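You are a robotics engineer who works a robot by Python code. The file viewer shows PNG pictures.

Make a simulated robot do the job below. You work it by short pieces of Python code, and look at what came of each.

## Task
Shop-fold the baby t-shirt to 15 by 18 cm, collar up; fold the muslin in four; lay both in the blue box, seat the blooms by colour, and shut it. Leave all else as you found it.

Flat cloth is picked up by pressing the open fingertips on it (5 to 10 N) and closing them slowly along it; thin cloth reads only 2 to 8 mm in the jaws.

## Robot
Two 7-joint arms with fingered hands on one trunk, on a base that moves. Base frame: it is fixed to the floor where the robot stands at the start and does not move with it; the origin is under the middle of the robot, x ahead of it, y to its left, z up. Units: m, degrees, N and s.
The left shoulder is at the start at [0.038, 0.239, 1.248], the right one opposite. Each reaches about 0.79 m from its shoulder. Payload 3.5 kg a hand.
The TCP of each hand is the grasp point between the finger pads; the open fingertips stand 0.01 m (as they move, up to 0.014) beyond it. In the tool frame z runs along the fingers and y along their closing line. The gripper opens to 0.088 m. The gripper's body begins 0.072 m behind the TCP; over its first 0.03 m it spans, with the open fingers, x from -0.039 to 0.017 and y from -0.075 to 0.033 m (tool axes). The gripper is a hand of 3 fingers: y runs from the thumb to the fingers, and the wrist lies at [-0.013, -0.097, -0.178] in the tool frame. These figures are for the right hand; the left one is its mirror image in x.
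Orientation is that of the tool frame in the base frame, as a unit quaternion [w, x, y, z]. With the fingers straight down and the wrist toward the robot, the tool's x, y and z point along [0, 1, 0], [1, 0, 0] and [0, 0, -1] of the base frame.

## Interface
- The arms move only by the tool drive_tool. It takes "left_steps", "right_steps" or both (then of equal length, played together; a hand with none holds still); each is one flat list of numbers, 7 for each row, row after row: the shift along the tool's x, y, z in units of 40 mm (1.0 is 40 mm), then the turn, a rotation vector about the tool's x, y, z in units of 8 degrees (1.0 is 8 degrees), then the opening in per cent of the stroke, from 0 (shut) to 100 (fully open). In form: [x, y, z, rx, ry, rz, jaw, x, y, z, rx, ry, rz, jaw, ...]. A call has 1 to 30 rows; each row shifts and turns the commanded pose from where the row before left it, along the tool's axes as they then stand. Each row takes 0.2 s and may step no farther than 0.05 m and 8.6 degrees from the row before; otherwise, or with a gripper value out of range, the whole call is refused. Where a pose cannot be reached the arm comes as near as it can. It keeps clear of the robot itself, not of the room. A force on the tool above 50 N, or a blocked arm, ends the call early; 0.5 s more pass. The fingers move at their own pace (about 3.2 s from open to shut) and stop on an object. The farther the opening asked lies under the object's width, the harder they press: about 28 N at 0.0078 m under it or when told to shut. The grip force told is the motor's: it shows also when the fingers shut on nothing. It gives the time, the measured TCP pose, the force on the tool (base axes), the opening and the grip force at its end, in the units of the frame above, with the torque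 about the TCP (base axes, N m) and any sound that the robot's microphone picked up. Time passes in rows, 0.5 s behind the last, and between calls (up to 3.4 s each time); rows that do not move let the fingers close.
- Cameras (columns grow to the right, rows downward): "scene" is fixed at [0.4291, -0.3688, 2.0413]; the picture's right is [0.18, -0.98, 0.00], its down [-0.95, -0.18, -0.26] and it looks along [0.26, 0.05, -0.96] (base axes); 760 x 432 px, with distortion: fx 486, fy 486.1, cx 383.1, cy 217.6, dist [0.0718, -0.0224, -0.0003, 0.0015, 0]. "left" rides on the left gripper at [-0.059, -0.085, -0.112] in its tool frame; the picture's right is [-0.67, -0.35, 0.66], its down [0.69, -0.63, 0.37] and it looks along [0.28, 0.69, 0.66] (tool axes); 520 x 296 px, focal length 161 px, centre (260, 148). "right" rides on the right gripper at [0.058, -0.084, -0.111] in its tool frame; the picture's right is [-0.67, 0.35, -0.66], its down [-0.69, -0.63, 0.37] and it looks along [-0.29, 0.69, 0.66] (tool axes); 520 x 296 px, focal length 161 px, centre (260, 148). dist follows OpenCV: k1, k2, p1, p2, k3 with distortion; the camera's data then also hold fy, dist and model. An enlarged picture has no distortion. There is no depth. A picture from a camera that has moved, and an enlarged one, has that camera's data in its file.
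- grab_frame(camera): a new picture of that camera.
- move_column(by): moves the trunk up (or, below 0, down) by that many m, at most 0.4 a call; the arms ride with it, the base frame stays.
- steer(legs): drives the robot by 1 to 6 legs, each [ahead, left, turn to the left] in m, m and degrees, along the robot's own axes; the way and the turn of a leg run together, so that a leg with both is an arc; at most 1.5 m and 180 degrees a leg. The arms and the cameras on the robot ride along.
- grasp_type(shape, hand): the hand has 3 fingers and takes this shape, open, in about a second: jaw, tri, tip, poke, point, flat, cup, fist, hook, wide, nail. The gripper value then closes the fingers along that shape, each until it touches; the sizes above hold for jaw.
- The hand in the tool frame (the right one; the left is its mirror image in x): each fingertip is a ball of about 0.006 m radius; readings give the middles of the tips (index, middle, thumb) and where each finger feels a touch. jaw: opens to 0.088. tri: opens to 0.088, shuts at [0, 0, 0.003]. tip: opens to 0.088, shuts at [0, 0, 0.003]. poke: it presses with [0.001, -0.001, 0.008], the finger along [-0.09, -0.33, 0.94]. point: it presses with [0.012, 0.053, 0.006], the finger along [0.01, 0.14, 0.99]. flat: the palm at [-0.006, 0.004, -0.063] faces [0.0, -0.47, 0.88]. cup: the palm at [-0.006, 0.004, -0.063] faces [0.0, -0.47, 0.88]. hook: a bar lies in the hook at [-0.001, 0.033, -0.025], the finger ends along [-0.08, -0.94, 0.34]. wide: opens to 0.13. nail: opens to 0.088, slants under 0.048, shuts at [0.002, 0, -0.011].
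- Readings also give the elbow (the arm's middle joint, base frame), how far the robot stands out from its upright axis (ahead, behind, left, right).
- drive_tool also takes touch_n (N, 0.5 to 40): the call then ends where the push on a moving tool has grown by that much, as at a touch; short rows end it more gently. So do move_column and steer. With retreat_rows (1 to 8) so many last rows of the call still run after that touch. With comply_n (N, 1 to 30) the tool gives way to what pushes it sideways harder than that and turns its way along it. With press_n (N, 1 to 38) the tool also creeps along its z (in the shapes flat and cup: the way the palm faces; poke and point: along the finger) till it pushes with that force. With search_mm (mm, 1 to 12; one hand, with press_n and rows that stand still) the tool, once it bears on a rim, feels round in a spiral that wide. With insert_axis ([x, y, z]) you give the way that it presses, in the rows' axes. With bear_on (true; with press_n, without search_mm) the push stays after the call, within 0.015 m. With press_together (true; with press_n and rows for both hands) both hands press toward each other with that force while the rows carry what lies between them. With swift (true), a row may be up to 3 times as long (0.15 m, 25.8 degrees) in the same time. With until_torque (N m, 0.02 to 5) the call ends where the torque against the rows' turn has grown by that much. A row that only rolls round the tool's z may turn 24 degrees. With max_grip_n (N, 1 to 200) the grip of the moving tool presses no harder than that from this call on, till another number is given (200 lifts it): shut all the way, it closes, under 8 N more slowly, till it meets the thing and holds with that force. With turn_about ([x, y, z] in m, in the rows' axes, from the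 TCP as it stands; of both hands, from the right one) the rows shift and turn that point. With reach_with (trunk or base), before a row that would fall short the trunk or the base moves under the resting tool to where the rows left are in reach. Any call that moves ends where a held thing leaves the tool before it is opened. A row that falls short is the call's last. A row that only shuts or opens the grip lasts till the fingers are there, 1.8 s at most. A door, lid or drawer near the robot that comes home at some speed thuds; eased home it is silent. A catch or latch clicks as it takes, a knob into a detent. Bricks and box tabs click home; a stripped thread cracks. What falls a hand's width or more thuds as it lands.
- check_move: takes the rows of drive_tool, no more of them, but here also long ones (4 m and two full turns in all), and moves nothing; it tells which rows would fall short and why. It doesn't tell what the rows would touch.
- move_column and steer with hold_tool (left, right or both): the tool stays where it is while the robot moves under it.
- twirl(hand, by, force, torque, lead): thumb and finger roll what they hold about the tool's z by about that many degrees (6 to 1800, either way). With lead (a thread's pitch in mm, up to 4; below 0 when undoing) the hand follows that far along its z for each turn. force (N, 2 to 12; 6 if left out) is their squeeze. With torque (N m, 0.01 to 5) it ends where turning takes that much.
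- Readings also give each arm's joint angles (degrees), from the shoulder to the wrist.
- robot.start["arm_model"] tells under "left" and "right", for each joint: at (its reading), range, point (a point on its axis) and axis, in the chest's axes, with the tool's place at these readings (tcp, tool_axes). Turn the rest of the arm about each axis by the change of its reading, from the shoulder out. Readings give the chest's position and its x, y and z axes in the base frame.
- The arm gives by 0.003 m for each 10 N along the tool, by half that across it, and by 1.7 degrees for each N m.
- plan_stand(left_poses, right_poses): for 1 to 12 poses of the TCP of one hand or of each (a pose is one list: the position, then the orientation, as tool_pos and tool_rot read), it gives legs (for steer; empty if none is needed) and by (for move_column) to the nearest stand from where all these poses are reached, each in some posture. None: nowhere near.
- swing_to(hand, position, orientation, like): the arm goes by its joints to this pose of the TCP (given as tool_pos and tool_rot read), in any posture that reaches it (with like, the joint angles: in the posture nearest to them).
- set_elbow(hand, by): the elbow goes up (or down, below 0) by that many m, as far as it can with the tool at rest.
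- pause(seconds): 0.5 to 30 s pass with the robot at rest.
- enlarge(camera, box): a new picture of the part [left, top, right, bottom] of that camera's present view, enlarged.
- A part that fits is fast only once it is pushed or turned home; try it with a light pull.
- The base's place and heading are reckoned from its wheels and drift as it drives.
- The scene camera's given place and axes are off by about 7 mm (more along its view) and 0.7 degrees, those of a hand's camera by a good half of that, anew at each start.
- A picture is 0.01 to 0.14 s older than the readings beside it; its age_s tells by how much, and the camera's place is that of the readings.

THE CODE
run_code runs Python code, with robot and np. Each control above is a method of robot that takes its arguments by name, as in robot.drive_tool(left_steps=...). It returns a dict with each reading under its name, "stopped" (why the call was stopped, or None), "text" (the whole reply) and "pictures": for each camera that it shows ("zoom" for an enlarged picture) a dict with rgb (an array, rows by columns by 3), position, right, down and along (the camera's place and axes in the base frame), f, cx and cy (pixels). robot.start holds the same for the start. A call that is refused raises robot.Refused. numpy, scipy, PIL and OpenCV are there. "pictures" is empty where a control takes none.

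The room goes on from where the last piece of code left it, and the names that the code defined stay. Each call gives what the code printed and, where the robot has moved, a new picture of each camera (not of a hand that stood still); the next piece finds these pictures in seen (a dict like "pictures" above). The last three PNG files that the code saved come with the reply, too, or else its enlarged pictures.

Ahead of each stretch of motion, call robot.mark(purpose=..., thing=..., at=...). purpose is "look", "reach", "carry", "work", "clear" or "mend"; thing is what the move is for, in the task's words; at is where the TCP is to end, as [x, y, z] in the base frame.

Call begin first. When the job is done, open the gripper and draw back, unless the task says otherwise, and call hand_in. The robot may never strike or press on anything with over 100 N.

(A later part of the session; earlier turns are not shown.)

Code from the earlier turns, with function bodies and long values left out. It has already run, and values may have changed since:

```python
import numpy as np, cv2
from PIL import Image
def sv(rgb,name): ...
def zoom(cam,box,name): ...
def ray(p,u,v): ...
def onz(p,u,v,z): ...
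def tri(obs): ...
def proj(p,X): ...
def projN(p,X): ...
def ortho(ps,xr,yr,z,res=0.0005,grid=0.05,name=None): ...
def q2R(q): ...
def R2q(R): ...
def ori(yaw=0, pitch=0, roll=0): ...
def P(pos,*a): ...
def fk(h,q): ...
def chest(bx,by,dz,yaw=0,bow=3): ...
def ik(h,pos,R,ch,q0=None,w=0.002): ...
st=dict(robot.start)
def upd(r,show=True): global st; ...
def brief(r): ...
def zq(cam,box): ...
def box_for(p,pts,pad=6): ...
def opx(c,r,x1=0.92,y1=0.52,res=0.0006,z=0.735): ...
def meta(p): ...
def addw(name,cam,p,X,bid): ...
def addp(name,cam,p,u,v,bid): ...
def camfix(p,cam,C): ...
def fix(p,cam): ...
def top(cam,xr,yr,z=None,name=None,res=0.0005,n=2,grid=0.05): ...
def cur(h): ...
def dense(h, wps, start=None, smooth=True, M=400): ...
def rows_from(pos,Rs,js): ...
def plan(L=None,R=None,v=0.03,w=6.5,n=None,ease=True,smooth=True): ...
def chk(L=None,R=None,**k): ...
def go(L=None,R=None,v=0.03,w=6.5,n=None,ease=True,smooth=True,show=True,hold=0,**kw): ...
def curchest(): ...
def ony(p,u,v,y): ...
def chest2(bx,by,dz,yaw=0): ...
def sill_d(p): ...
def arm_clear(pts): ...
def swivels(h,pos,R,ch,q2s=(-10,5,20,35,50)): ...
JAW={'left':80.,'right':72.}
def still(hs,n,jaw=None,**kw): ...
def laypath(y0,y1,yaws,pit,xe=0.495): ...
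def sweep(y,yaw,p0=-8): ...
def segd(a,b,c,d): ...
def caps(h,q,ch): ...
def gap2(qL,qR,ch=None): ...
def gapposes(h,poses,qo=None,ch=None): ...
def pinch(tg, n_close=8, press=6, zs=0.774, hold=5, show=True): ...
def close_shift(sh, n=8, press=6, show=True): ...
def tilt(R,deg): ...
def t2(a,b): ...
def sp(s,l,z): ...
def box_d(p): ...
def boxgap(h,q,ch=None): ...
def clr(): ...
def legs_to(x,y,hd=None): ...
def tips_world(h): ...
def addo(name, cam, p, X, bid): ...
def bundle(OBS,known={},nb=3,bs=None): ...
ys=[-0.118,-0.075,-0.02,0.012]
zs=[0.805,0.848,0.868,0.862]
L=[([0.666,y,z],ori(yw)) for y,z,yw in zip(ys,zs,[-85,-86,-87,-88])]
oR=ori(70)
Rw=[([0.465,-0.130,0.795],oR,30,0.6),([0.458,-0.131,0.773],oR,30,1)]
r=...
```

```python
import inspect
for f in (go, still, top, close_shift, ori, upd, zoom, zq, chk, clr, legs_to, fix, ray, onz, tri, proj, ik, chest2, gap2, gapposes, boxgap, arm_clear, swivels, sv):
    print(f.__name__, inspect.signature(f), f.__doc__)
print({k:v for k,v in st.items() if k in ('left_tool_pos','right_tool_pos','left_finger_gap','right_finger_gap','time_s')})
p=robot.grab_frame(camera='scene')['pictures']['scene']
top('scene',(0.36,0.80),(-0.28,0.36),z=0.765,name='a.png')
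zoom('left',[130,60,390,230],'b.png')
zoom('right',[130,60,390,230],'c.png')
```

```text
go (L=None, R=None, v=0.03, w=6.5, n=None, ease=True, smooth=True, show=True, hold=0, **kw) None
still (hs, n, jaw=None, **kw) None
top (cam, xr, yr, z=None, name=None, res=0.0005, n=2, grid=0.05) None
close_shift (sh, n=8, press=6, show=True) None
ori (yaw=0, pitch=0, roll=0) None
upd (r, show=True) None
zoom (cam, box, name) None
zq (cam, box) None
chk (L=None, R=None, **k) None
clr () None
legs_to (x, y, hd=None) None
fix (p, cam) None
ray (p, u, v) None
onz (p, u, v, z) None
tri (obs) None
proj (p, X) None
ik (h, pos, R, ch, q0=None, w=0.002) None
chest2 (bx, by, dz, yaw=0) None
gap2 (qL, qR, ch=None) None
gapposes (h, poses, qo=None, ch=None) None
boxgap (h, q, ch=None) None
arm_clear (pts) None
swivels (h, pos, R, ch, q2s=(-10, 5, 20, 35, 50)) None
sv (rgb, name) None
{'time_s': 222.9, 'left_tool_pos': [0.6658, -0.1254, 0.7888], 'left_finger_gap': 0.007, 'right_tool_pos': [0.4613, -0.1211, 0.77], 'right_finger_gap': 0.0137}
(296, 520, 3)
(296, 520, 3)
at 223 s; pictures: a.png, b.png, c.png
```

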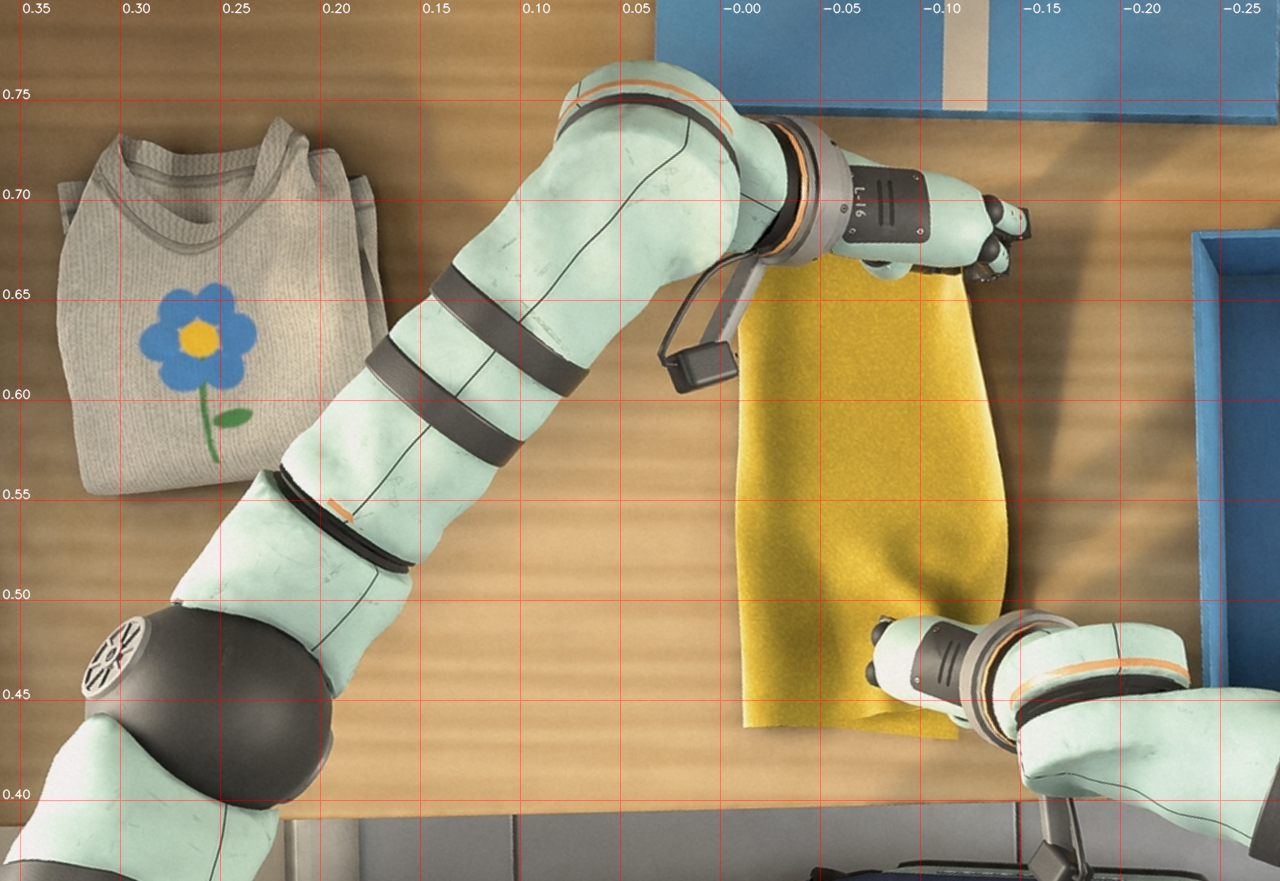

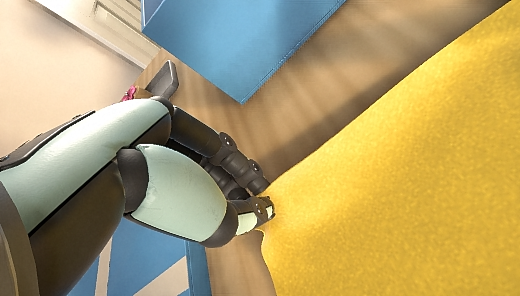

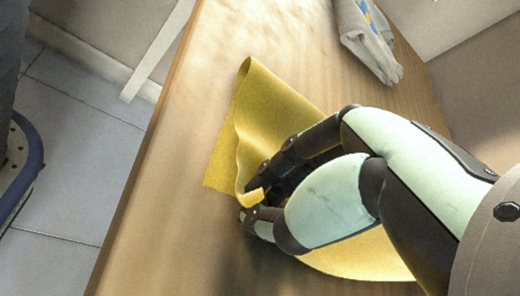

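```python
RL=ori(-85); RR=ori(70)
robot.mark(purpose='mend', thing='muslin', at=[0.666,0.012,0.862])
r=go(L=[((0.666,-0.122,0.800),RL,0),((0.666,-0.112,0.818),RL,0)],
     R=[((0.461,-0.117,0.792),RR,0),((0.461,-0.106,0.812),RR,0)],v=0.012,max_grip_n=10)
zoom('right',[130,40,390,260],'c.png')
top('scene',(0.36,0.80),(-0.28,0.36),z=0.765,name='a.png')
```

```text
t 224.6 stopped: None
  left [0.6658, -0.1116, 0.8182] F [-0.9, -0.5, -0.9] gap 0.0066 grip 10.0 elb [0.443, 0.168, 0.999] q [63.3, 12.7, -38.4, 56.7, 91.8, -79.3, -24.3]
  right [0.461, -0.1059, 0.8105] F [1.0, -0.5, 0.6] gap 0.0055 grip 10.1 elb [0.336, -0.4699, 0.988] q [45.6, 46.2, -60.1, 122.4, 69.9, -66.6, 22.8]
   left_fingertips : [[-0.0051, 0.0054, 0.0024], [0.0086, 0.007, 0.0017], [0.0004, -0.0029, 0.0002]]
   right_fingertips : [[0.0056, 0.0079, 0.003], [-0.0088, 0.0063, 0.002], [0.0008, -0.0036, 0.0015]]
   left joints allow a turn about the tool's z of : [20.0, -130.0]
   right joints allow a turn about the tool's z of : [110.0, -260.0]
   trunk travel left (down, up) : [-0.229, 0.225]
   robot x, y, heading : [0.1016, -0.0455, -2.9]
   chest position : [0.119, -0.0484, 1.1523]
   stops so far : 1
(296, 520, 3)
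at 225 s; pictures: scene, right, left, c.png, a.png
```

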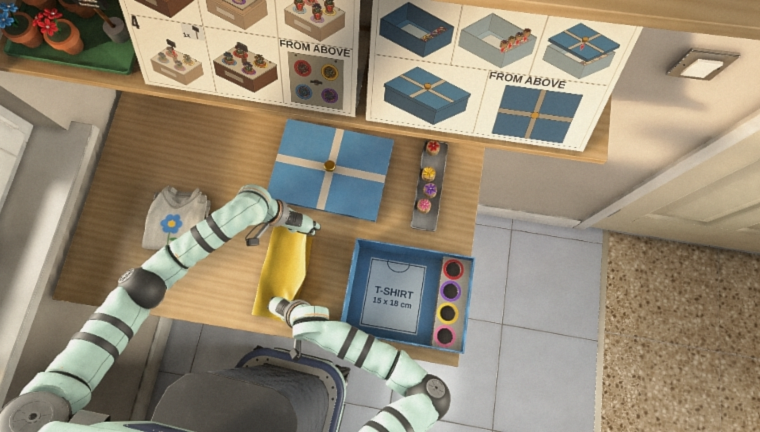

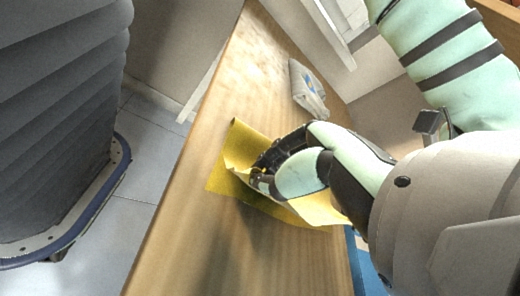

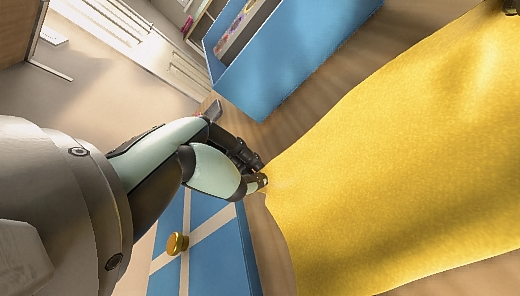

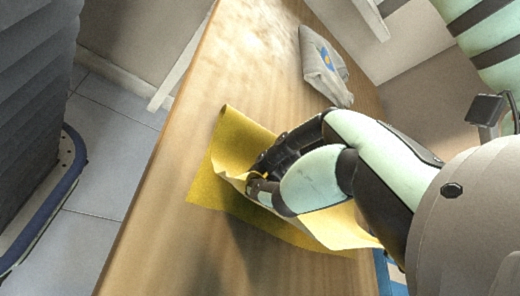

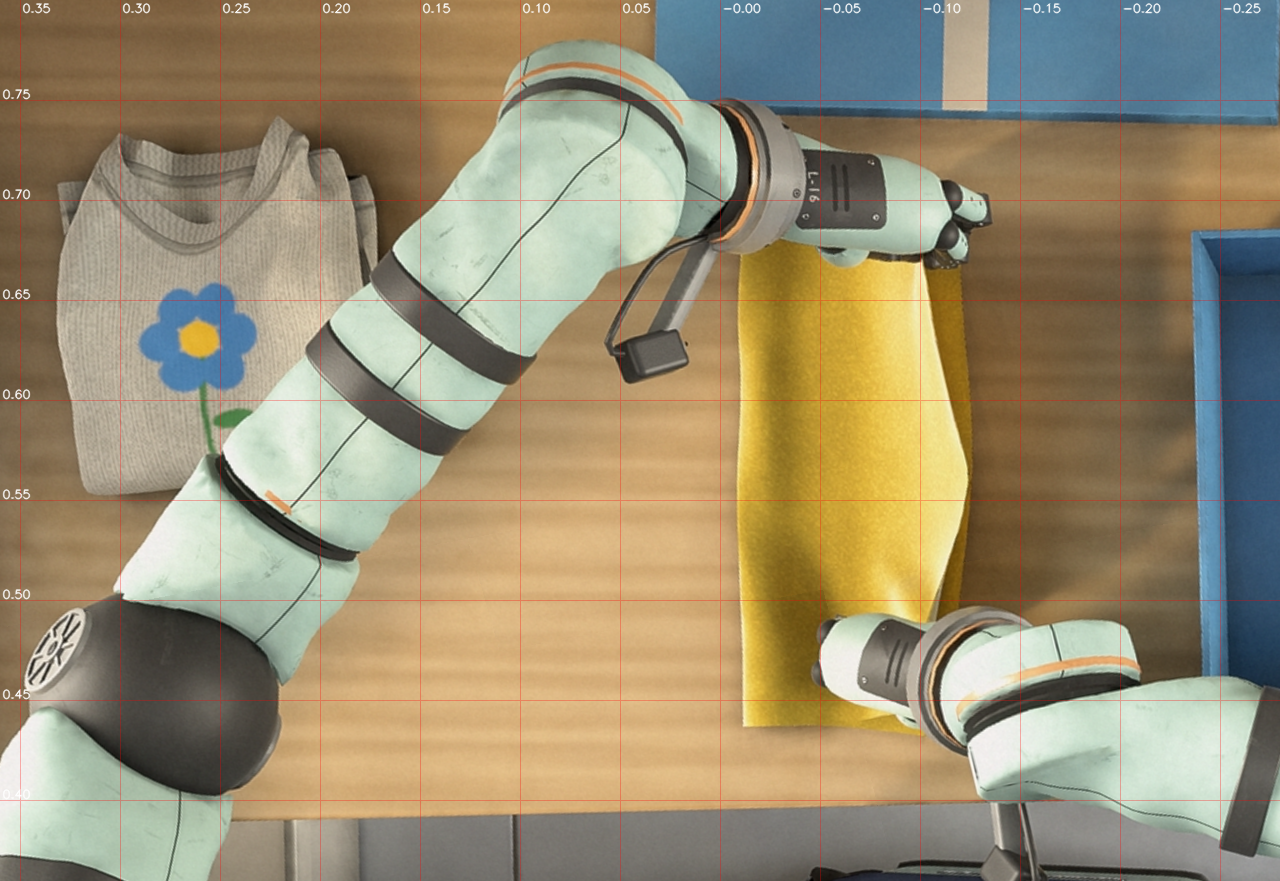

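```python
r=go(L=[((0.666,-0.075,0.848),RL,0),((0.666,-0.02,0.866),RL,0),((0.666,0.018,0.860),RL,0)],
     R=[((0.461,-0.072,0.840),RR,0),((0.461,-0.02,0.858),RR,0),((0.461,0.016,0.853),RR,0)],v=0.02)
print(clr())
zoom('right',[100,20,400,280],'c.png')
top('scene',(0.36,0.80),(-0.28,0.36),z=0.765,name='a.png')
```

```text
t 227.7 stopped: None
  left [0.6656, 0.0177, 0.8597] F [-0.2, 0.1, -1.2] gap 0.0066 grip 10.0 elb [0.429, 0.274, 1.0] q [56.2, 31.3, -33.1, 75.4, 104.0, -90.4, -20.2]
  right [0.4617, 0.0175, 0.853] F [1.3, -0.5, 0.1] gap 0.0049 grip 9.9 elb [0.403, -0.36, 0.989] q [59.2, 25.7, -64.6, 114.4, 68.8, -78.9, 42.0]
   left_fingertips : [[-0.0051, 0.0054, 0.0024], [0.0086, 0.007, 0.0017], [0.0004, -0.0029, 0.0002]]
   right_fingertips : [[0.0052, 0.007, 0.0031], [-0.0096, 0.0052, 0.0011], [0.0008, -0.0036, 0.0015]]
   left joints allow a turn about the tool's z of : [60.0, -130.0]
   right joints allow a turn about the tool's z of : [80.0, -270.0]
   trunk travel left (down, up) : [-0.229, 0.225]
   robot x, y, heading : [0.1016, -0.0454, -2.9]
   chest position : [0.1192, -0.047, 1.1523]
   stops so far : 1
  clearance sill/window [0.224 0.335] box R [0.08, 0.085, 0.188, 0.213, 0.251, 0.218] arms 0.114
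None
(296, 520, 3)
at 228 s; pictures: scene, right, left, c.png, a.png
```

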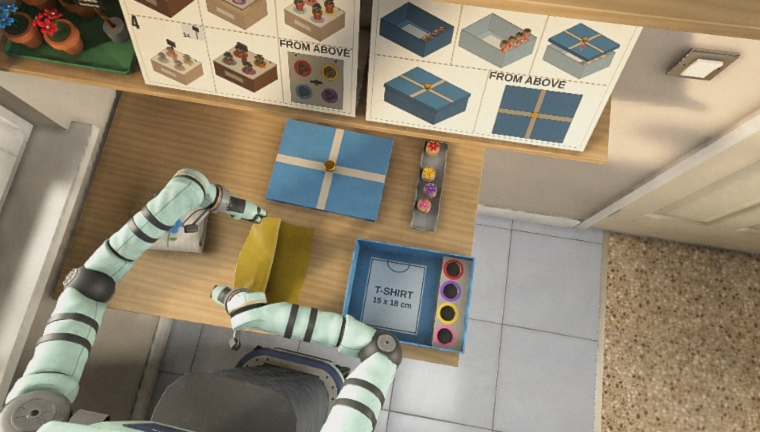

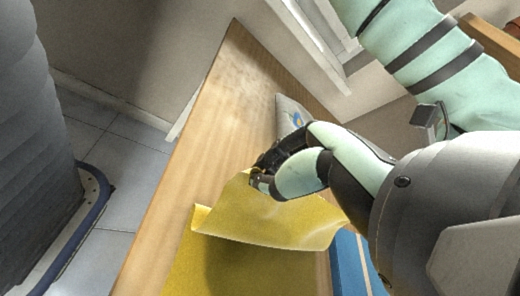

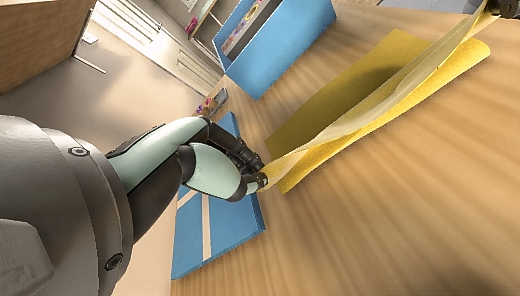

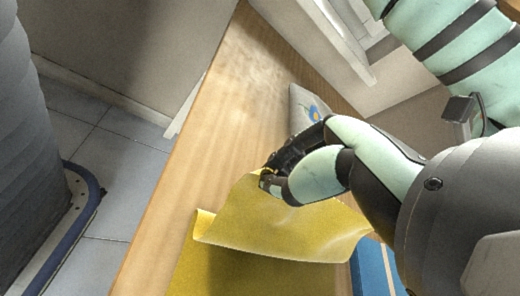

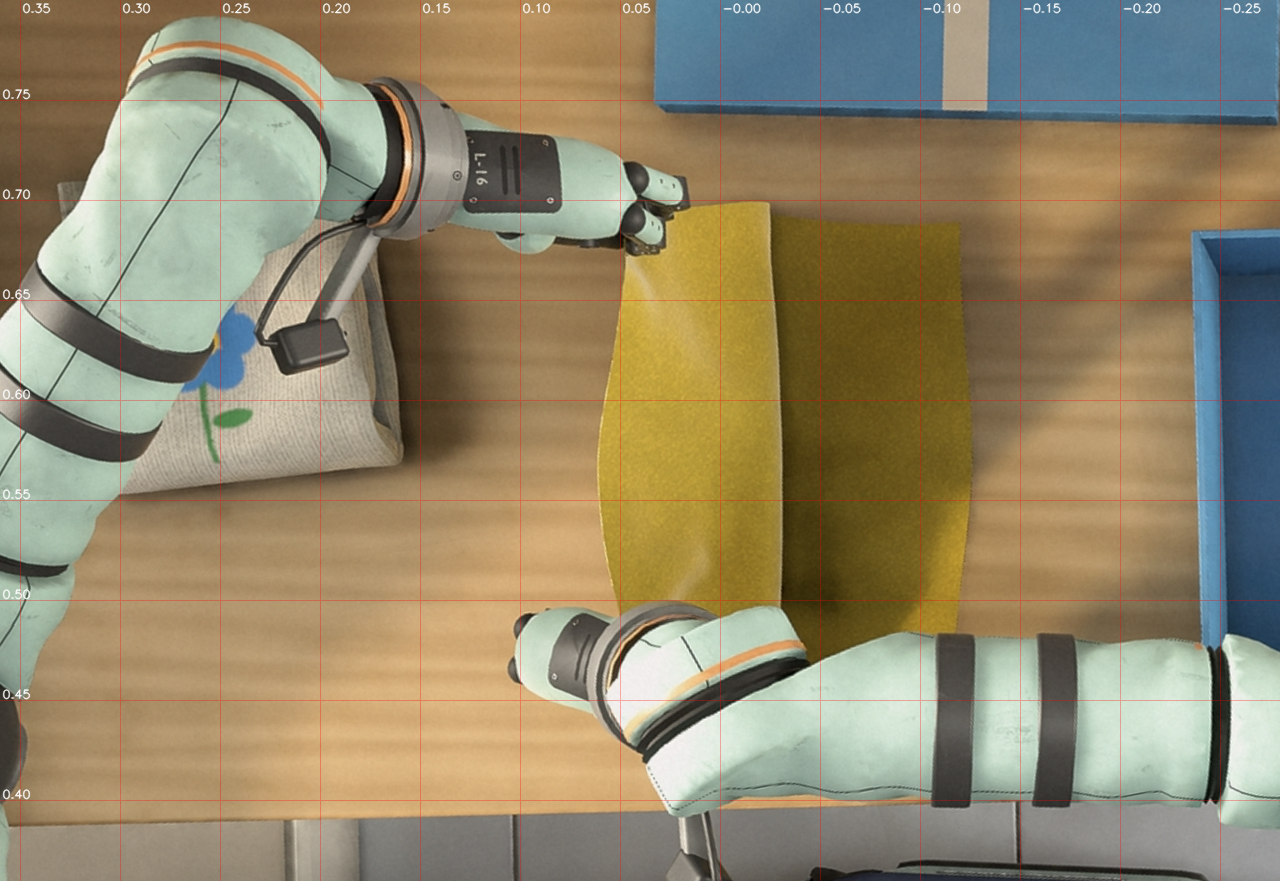

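```python
L=[((0.666,0.05,0.870),RL,0),((0.666,0.09,0.845),RL,0)]
R=[((0.461,0.048,0.864),RR,0),((0.461,0.086,0.840),RR,0)]
print(chk(L,R)['text'][:300])
r=go(L=L,R=R,v=0.016)
print(clr())
zoom('right',[100,20,400,280],'c.png')
top('scene',(0.36,0.80),(-0.28,0.36),z=0.765,name='a.png')
```

```text
3 rows; every row is in reach
left fingertips at the last pose, as now bent (base frame): [[0.662, 0.085, 0.843], [0.676, 0.084, 0.843], [0.666, 0.093, 0.845]]
right fingertips at the last pose, as now bent (base frame): [[0.459, 0.094, 0.837], [0.471, 0.087, 0.839], [0.46, 0.082, 0.839]]
every row is in reach
left fingertips at the last pose, as now bent (base frame): [[0.662, 0.085, 0.843], [0.676, 0.084, 0.843], [0.666, 0.093, 0.845]]
right fingertips at the last pose, as now bent (base frame): [[0.459, 0.094, 0.837], [0.471, 0.087, 0.839], [0.46, 0.082, 0.839]]
t 229.9 stopped: None
  left [0.6662, 0.0909, 0.8453] F [1.1, 0.7, 0.0] gap 0.0066 grip 9.9 elb [0.411, 0.312, 0.997] q [51.5, 37.8, -29.6, 75.2, 109.3, -93.0, -27.5]
  right [0.4609, 0.0851, 0.8403] F [2.8, 0.9, 1.5] gap 0.0049 grip 10.0 elb [0.408, -0.294, 0.98] q [61.5, 13.4, -66.7, 102.7, 64.7, -78.4, 42.9]
   left_fingertips : [[-0.0051, 0.0054, 0.0024], [0.0086, 0.007, 0.0017], [0.0004, -0.0029, 0.0002]]
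   right_fingertips : [[0.0052, 0.007, 0.0031], [-0.0096, 0.0052, 0.0011], [0.0008, -0.0036, 0.0015]]
   left joints allow a turn about the tool's z of : [70.0, -120.0]
   right joints allow a turn about the tool's z of : [70.0, -110.0]
   trunk travel left (down, up) : [-0.229, 0.225]
   robot x, y, heading : [0.1016, -0.0454, -2.9]
   chest position : [0.1192, -0.0464, 1.1522]
   stops so far : 1
  clearance sill/window [0.19  0.296] box R [0.071, 0.076, 0.233, 0.273, 0.318, 0.272] arms 0.118
None
(296, 520, 3)
at 230 s; pictures: scene, right, left, c.png, a.png
```

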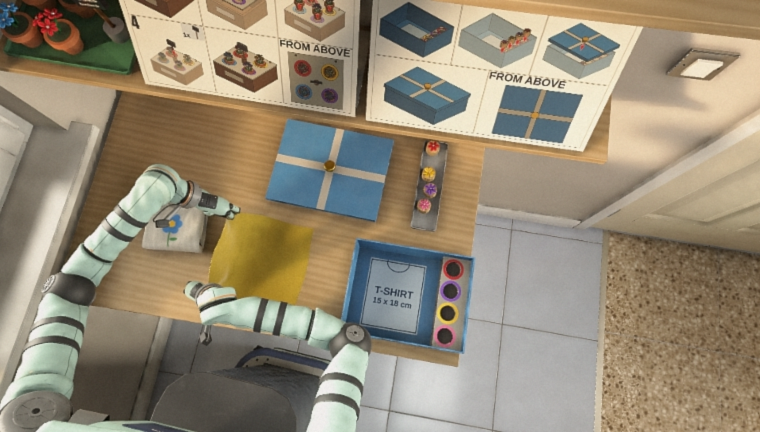

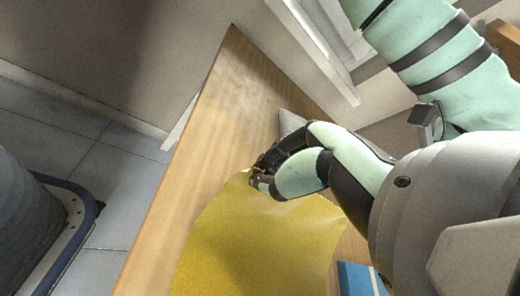

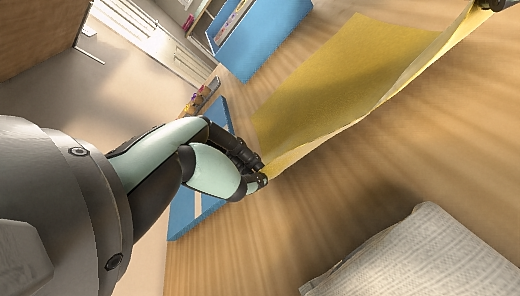

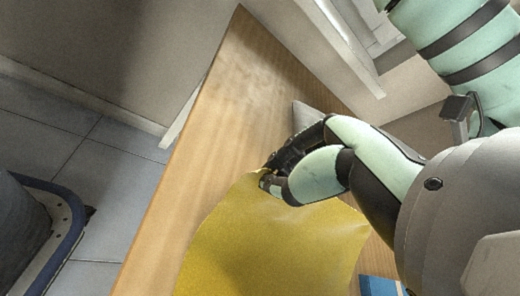

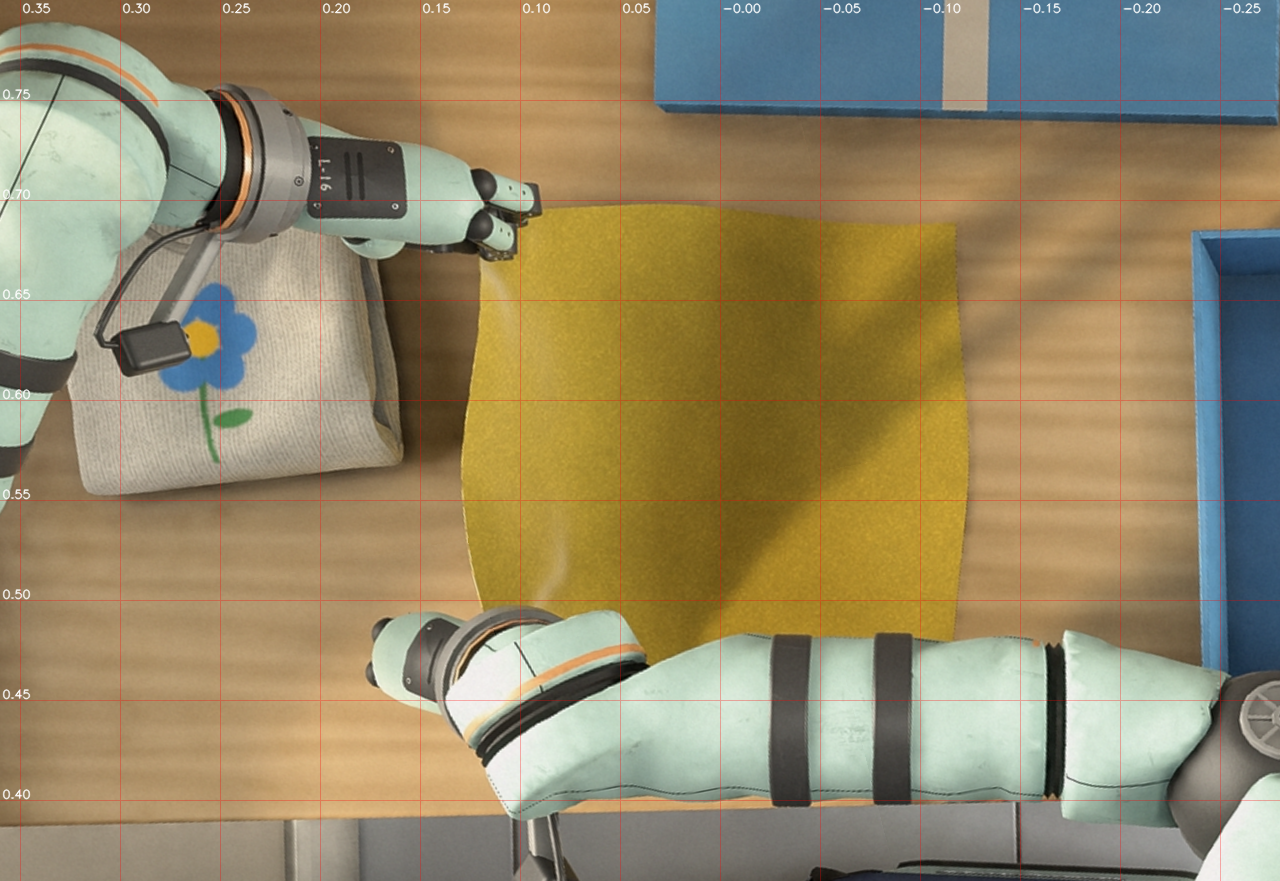

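```python
robot.mark(purpose='work', thing='muslin', at=[0.666,-0.085,0.785])
L=[((0.666,0.058,0.857),RL,0),((0.666,0.008,0.862),RL,0),((0.666,-0.042,0.842),RL,0),((0.666,-0.073,0.808),RL,0),((0.666,-0.083,0.785),RL,0)]
R=[((0.461,0.055,0.852),RR,0),((0.461,0.008,0.857),RR,0),((0.461,-0.039,0.839),RR,0),((0.461,-0.069,0.807),RR,0),((0.461,-0.079,0.785),RR,0)]
r=go(L=L,R=R,v=0.018)
print(clr())
zoom('right',[100,20,400,280],'c.png')
zoom('left',[180,20,520,280],'b.png')
top('scene',(0.38,0.76),(-0.22,0.16),z=0.765,name='a.png',res=0.0004)
```

```text
t 234.0 stopped: None
  left [0.666, -0.0847, 0.7847] F [0.9, 1.7, -0.6] gap 0.0066 grip 10.1 elb [0.434, 0.182, 0.984] q [59.7, 14.3, -38.3, 55.9, 91.7, -76.8, -29.9]
  right [0.4618, -0.0787, 0.7844] F [3.1, -1.1, 3.0] gap 0.0049 grip 10.2 elb [0.341, -0.444, 0.969] q [45.5, 40.2, -63.1, 117.1, 65.3, -65.6, 23.3]
   left_fingertips : [[-0.0051, 0.0054, 0.0024], [0.0086, 0.007, 0.0017], [0.0004, -0.0029, 0.0002]]
   right_fingertips : [[0.0052, 0.007, 0.0031], [-0.0096, 0.0052, 0.0011], [0.0008, -0.0036, 0.0015]]
   left joints allow a turn about the tool's z of : [20.0, -130.0]
   right joints allow a turn about the tool's z of : [100.0, -260.0]
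   trunk travel left (down, up) : [-0.229, 0.225]
   robot x, y, heading : [0.1016, -0.0455, -2.9]
   chest position : [0.1191, -0.048, 1.1521]
   stops so far : 1
  clearance sill/window [0.302 0.417] box R [0.092, 0.061, 0.07, 0.101, 0.154, 0.103] arms 0.109
None
(296, 520, 3)
(296, 520, 3)
at 234 s; pictures: scene, right, left, c.png, b.png, a.png
```

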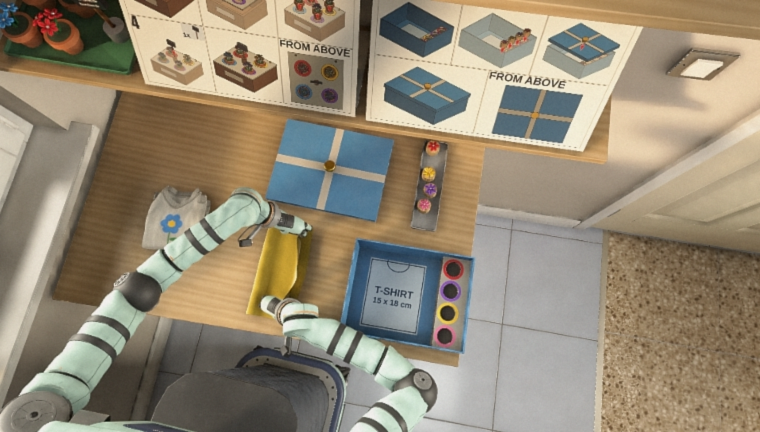

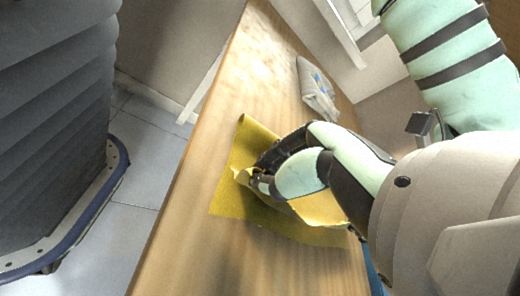

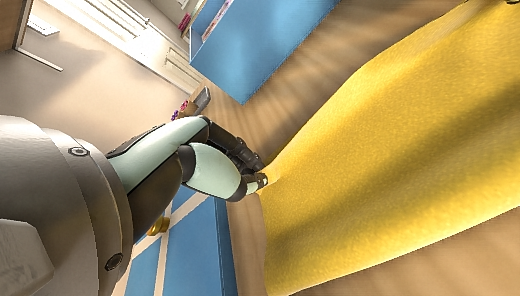

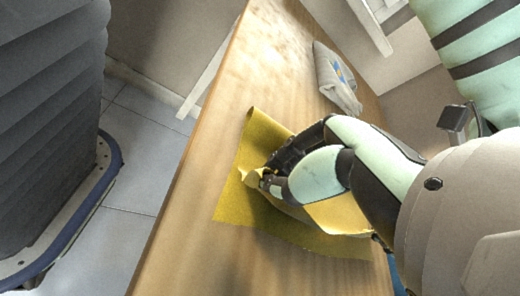

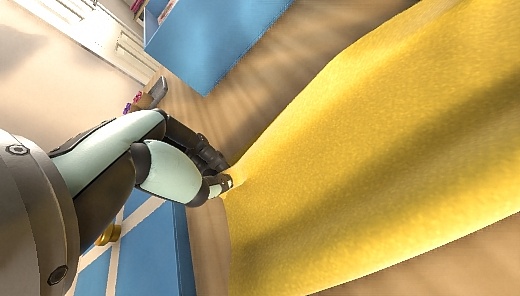

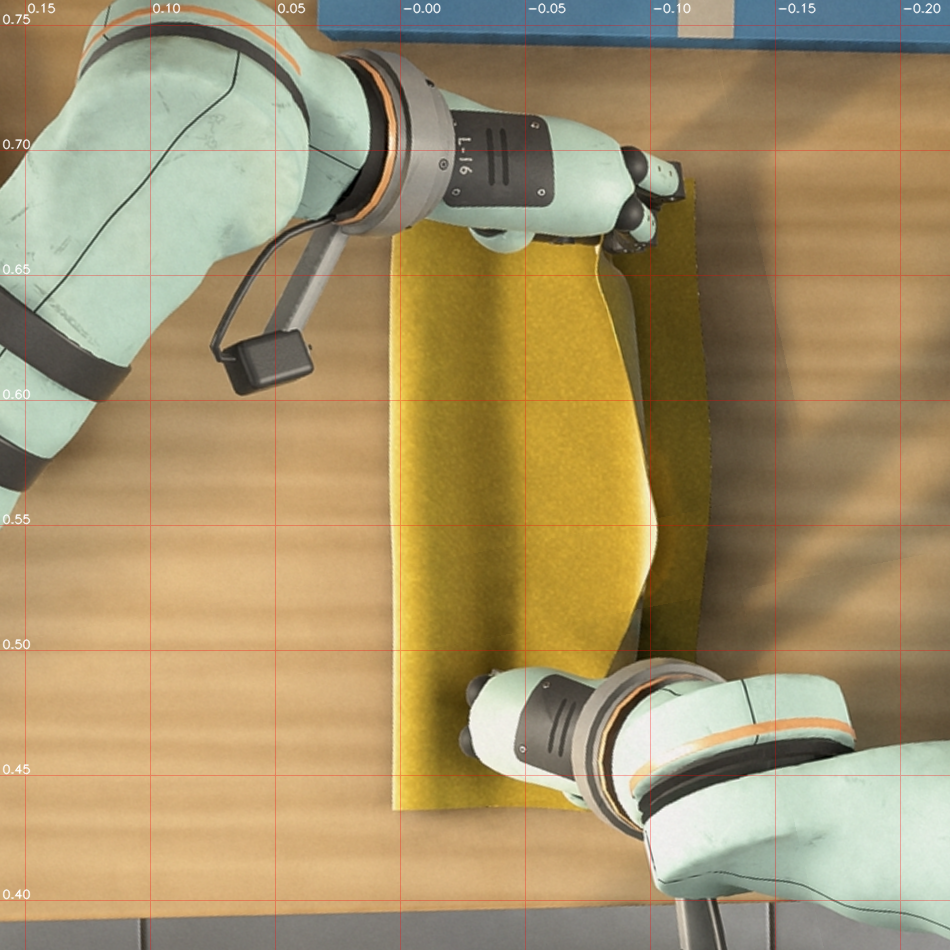

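```python
r=go(L=[((0.666,-0.080,0.7745),RL,0)],R=[((0.461,-0.075,0.7745),RR,0)],v=0.005,show=False)
robot.mark(purpose='clear', thing='muslin', at=[0.666,-0.080,0.7745])
r=go(L=[((0.666,-0.080,0.7745),RL,26)],R=[((0.461,-0.075,0.7745),RR,26)],n=4)
zoom('right',[170,80,390,260],'c.png')
zoom('left',[180,100,400,300-4],'b.png')
top('scene',(0.38,0.76),(-0.22,0.16),z=0.765,name='a.png',res=0.0004)
```

```text
t 237.2 stopped: None
  left [0.6662, -0.0798, 0.7744] F [-0.6, 0.3, -0.1] gap 0.0227 grip 0.1 elb [0.432, 0.182, 0.981] q [59.0, 14.1, -38.1, 54.4, 91.6, -76.1, -31.9]
  right [0.4606, -0.0749, 0.7749] F [3.8, -1.3, 1.7] gap 0.0203 grip 0.0 elb [0.338, -0.44, 0.962] q [44.6, 39.1, -63.6, 115.9, 63.4, -65.0, 23.3]
   left_fingertips : [[-0.0054, 0.0169, 0.0024], [0.0092, 0.0168, 0.0034], [0.0005, -0.0183, 0.0018]]
   right_fingertips : [[0.0049, 0.0169, 0.003], [-0.0085, 0.0167, 0.0024], [0.0, -0.0175, 0.003]]
   left joints allow a turn about the tool's z of : [20.0, -130.0]
   right joints allow a turn about the tool's z of : [100.0, -250.0]
   trunk travel left (down, up) : [-0.229, 0.225]
   robot x, y, heading : [0.1016, -0.0455, -2.9]
   chest position : [0.119, -0.048, 1.1521]
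   stops so far : 1
(296, 520, 3)
(296, 520, 3)
at 237 s; pictures: scene, right, left, c.png, b.png, a.png
```

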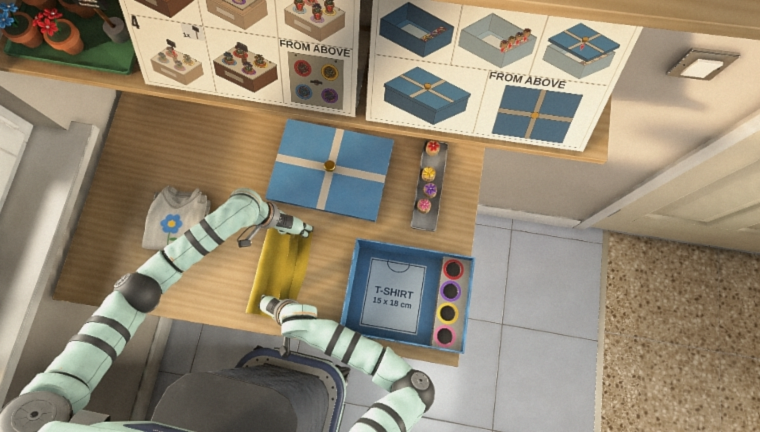

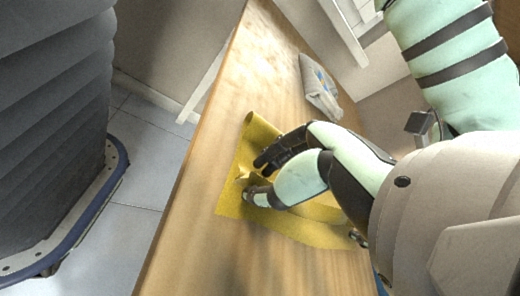

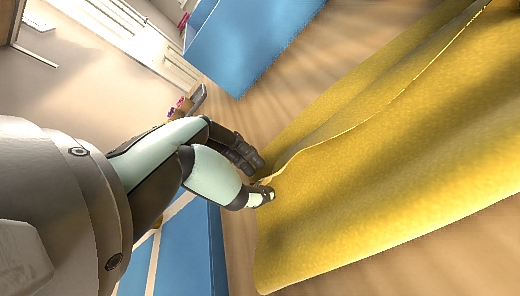

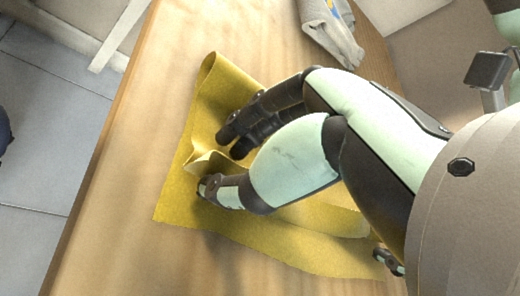

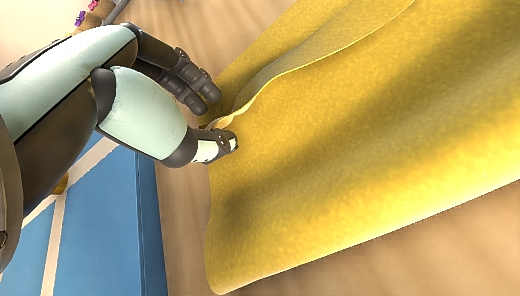

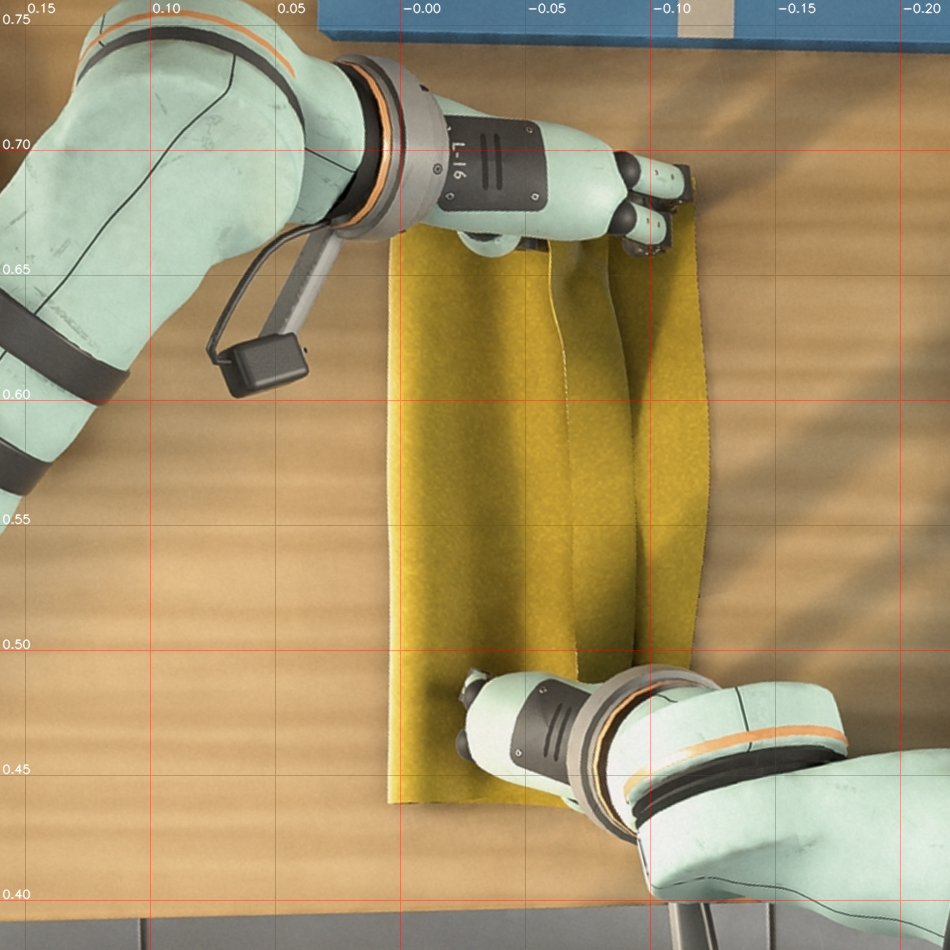

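```python
robot.mark(purpose='work', thing='muslin', at=[0.666,-0.122,0.7745])
r=go(L=[((0.666,-0.122,0.7745),RL,26)],R=[((0.461,-0.118,0.7745),RR,26)],v=0.008)
print(clr())
zoom('right',[170,80,390,260],'c.png')
zoom('left',[180,100,400,300-4],'b.png')
top('scene',(0.38,0.76),(-0.22,0.16),z=0.765,name='a.png',res=0.0004)
```

```text
t 239.7 stopped: None
  left [0.6662, -0.121, 0.7743] F [0.7, 1.1, 0.4] gap 0.0229 grip 0.1 elb [0.437, 0.143, 0.994] q [63.4, 7.8, -38.4, 45.5, 90.2, -73.4, -33.5]
  right [0.4618, -0.1185, 0.7739] F [2.5, 0.4, -0.3] gap 0.0203 grip 0.1 elb [0.322, -0.475, 0.979] q [42.6, 46.8, -62.3, 118.3, 66.5, -60.3, 17.4]
   left_fingertips : [[-0.0054, 0.0169, 0.0024], [0.0092, 0.0168, 0.0034], [0.0005, -0.0183, 0.0018]]
   right_fingertips : [[0.0049, 0.0169, 0.003], [-0.0085, 0.0167, 0.0024], [0.0, -0.0175, 0.003]]
   left joints allow a turn about the tool's z of : [10.0, -120.0]
   right joints allow a turn about the tool's z of : [110.0, -250.0]
   trunk travel left (down, up) : [-0.229, 0.225]
   robot x, y, heading : [0.1016, -0.0455, -2.9]
   chest position : [0.119, -0.0484, 1.1521]
   stops so far : 1
  clearance sill/window [0.342 0.429] box R [0.113, 0.051, 0.033, 0.06, 0.115, 0.066] arms 0.113
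None
(296, 520, 3)
(296, 520, 3)
at 240 s; pictures: scene, right, left, c.png, b.png, a.png
```

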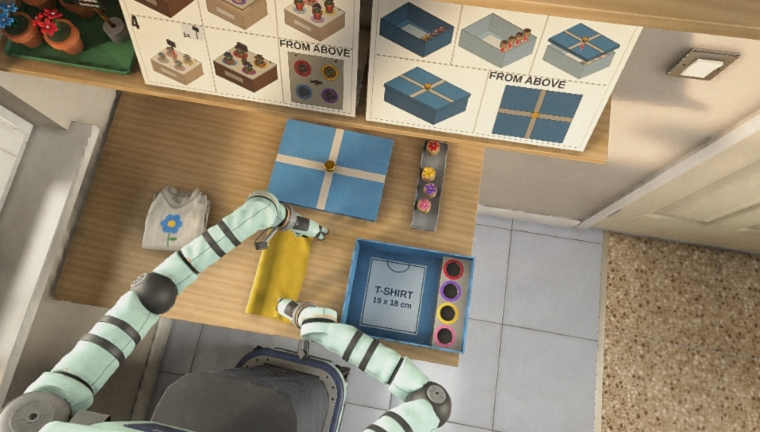

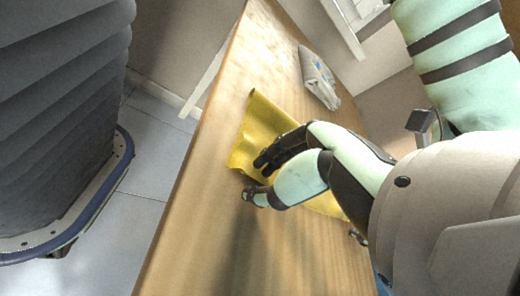

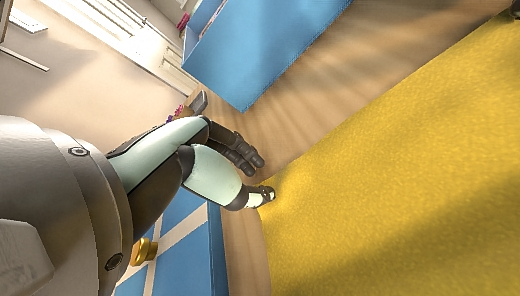

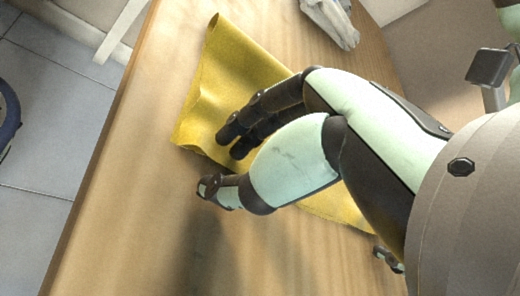

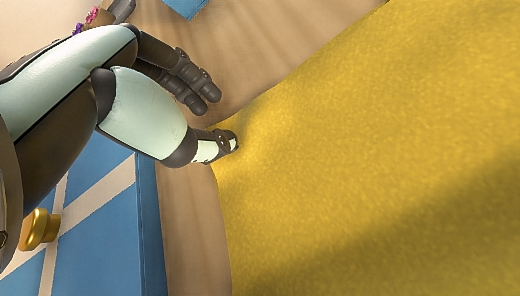

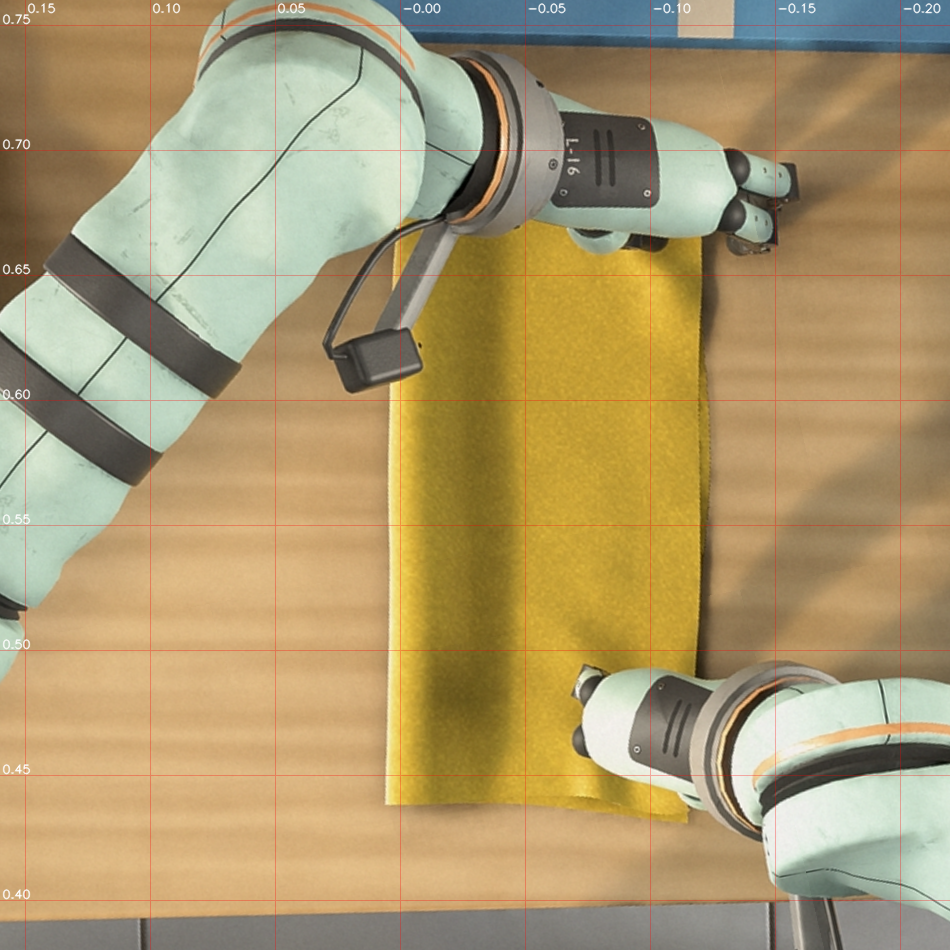

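```python
class Stub:
    def drive_tool(s,**k):
        for kk,v in k.items():
            if kk.endswith('steps'): print(kk, np.round(np.array(v).reshape(-1,7),3))
            else: print(kk,v)
        raise RuntimeError('dry')
_real=robot; _J=dict(JAW)
robot=Stub()
try: close_shift({'right':0.016},8,6)
except RuntimeError: pass
try: still(['right'],3,press_n=6)
except RuntimeError: pass
robot=_real; JAW.update(_J); print(JAW)
L=[((0.666,-0.126,0.80),RL,26),((0.65,-0.04,0.87),RL,35),((0.62,0.17,0.90),RL,45)]
R=[((0.461,-0.122,0.80),RR,26),((0.455,-0.10,0.825),ori(45),35),((0.445,-0.062,0.805),ori(0),43)]
print(chk(L,R)['text'][:600])
import dis
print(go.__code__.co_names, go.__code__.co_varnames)
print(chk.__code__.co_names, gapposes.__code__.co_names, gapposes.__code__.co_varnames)
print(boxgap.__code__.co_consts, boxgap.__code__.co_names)
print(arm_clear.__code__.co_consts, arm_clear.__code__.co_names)
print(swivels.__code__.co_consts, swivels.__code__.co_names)
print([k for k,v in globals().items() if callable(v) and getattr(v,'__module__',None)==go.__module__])
```

```text
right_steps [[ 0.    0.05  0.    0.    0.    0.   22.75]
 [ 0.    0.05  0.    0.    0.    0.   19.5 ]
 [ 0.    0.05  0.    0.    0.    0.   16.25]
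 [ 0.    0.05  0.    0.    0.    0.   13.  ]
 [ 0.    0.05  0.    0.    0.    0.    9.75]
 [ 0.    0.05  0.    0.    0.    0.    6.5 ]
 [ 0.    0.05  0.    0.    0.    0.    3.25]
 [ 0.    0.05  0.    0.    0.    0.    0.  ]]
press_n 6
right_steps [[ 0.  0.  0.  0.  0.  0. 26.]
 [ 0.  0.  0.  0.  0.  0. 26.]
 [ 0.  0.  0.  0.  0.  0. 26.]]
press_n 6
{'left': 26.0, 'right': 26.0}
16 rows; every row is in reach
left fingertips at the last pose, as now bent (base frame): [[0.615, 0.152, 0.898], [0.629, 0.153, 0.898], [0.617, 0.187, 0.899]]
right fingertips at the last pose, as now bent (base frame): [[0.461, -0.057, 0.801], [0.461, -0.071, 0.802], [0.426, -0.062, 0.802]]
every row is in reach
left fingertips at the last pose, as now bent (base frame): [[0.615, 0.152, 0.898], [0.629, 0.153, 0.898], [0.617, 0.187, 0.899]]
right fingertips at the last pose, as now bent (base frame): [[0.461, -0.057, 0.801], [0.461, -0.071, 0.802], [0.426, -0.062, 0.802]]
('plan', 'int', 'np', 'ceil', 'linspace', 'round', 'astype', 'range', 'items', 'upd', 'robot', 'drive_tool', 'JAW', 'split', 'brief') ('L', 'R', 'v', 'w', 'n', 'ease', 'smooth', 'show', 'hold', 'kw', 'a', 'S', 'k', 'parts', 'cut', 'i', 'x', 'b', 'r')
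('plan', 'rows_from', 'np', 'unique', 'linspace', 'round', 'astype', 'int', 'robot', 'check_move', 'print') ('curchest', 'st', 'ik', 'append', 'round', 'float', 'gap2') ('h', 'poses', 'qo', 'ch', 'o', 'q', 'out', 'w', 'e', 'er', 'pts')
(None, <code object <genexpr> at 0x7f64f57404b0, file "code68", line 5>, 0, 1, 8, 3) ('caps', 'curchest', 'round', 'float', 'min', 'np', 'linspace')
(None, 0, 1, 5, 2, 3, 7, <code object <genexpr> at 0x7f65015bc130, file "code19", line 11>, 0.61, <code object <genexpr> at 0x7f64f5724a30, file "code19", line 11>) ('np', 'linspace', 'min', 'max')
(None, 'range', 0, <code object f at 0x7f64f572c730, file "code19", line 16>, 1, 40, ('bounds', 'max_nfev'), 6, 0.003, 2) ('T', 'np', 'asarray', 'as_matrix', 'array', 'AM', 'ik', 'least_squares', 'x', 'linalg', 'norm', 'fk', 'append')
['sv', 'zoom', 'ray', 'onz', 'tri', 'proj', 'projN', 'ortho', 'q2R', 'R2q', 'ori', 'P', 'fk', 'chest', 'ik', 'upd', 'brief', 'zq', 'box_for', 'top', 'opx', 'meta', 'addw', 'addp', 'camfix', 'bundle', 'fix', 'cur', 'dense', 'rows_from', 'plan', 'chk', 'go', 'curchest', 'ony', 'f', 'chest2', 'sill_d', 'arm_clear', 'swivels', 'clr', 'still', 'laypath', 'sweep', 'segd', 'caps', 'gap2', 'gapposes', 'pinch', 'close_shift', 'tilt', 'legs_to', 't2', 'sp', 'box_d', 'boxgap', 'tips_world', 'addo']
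at 240 s; pictures: scene
```

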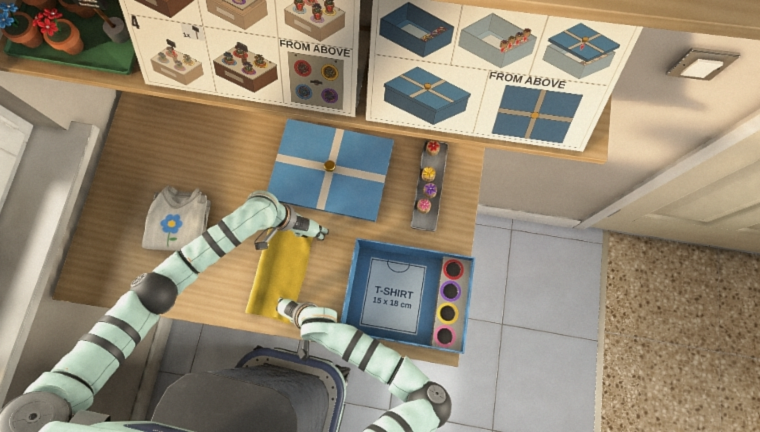

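```python
robot.mark(purpose='reach', thing='muslin', at=[0.445,-0.062,0.774])
r=go(L=L,R=R,v=0.025)
print(clr())
zoom('right',[150,60,430,280],'c.png')
top('scene',(0.38,0.76),(-0.22,0.16),z=0.765,name='a.png',res=0.0004)
```

```text
t 244.7 stopped: None
  left [0.6183, 0.169, 0.9002] F [-0.9, 0.9, -0.9] gap 0.0387 grip 0.0 elb [0.366, 0.389, 1.022] q [43.6, 53.5, -23.0, 91.7, 121.6, -97.9, -21.9]
  right [0.4447, -0.0618, 0.8043] F [2.5, -0.3, 0.2] gap 0.0357 grip 0.1 elb [0.265, -0.327, 0.871] q [27.4, 13.1, -58.7, 122.9, 36.2, -130.7, 108.3]
   left_fingertips : [[-0.0063, 0.0255, 0.0024], [0.0099, 0.0253, 0.0027], [0.0, -0.0257, 0.0019]]
   right_fingertips : [[0.0049, 0.0252, 0.0037], [-0.0102, 0.0252, 0.0038], [-0.0001, -0.0253, 0.003]]
   left joints allow a turn about the tool's z of : [70.0, -130.0]
   right joints allow a turn about the tool's z of : [30.0, -330.0]
   trunk travel left (down, up) : [-0.229, 0.225]
   robot x, y, heading : [0.1016, -0.0454, -2.9]
   chest position : [0.1183, -0.0464, 1.1521]
   stops so far : 1
  clearance sill/window [0.156 0.219] box R [0.12, 0.106, 0.139, 0.143, 0.171, 0.216] arms 0.224
None
(296, 520, 3)
at 245 s; pictures: scene, right, left, c.png, a.png
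```

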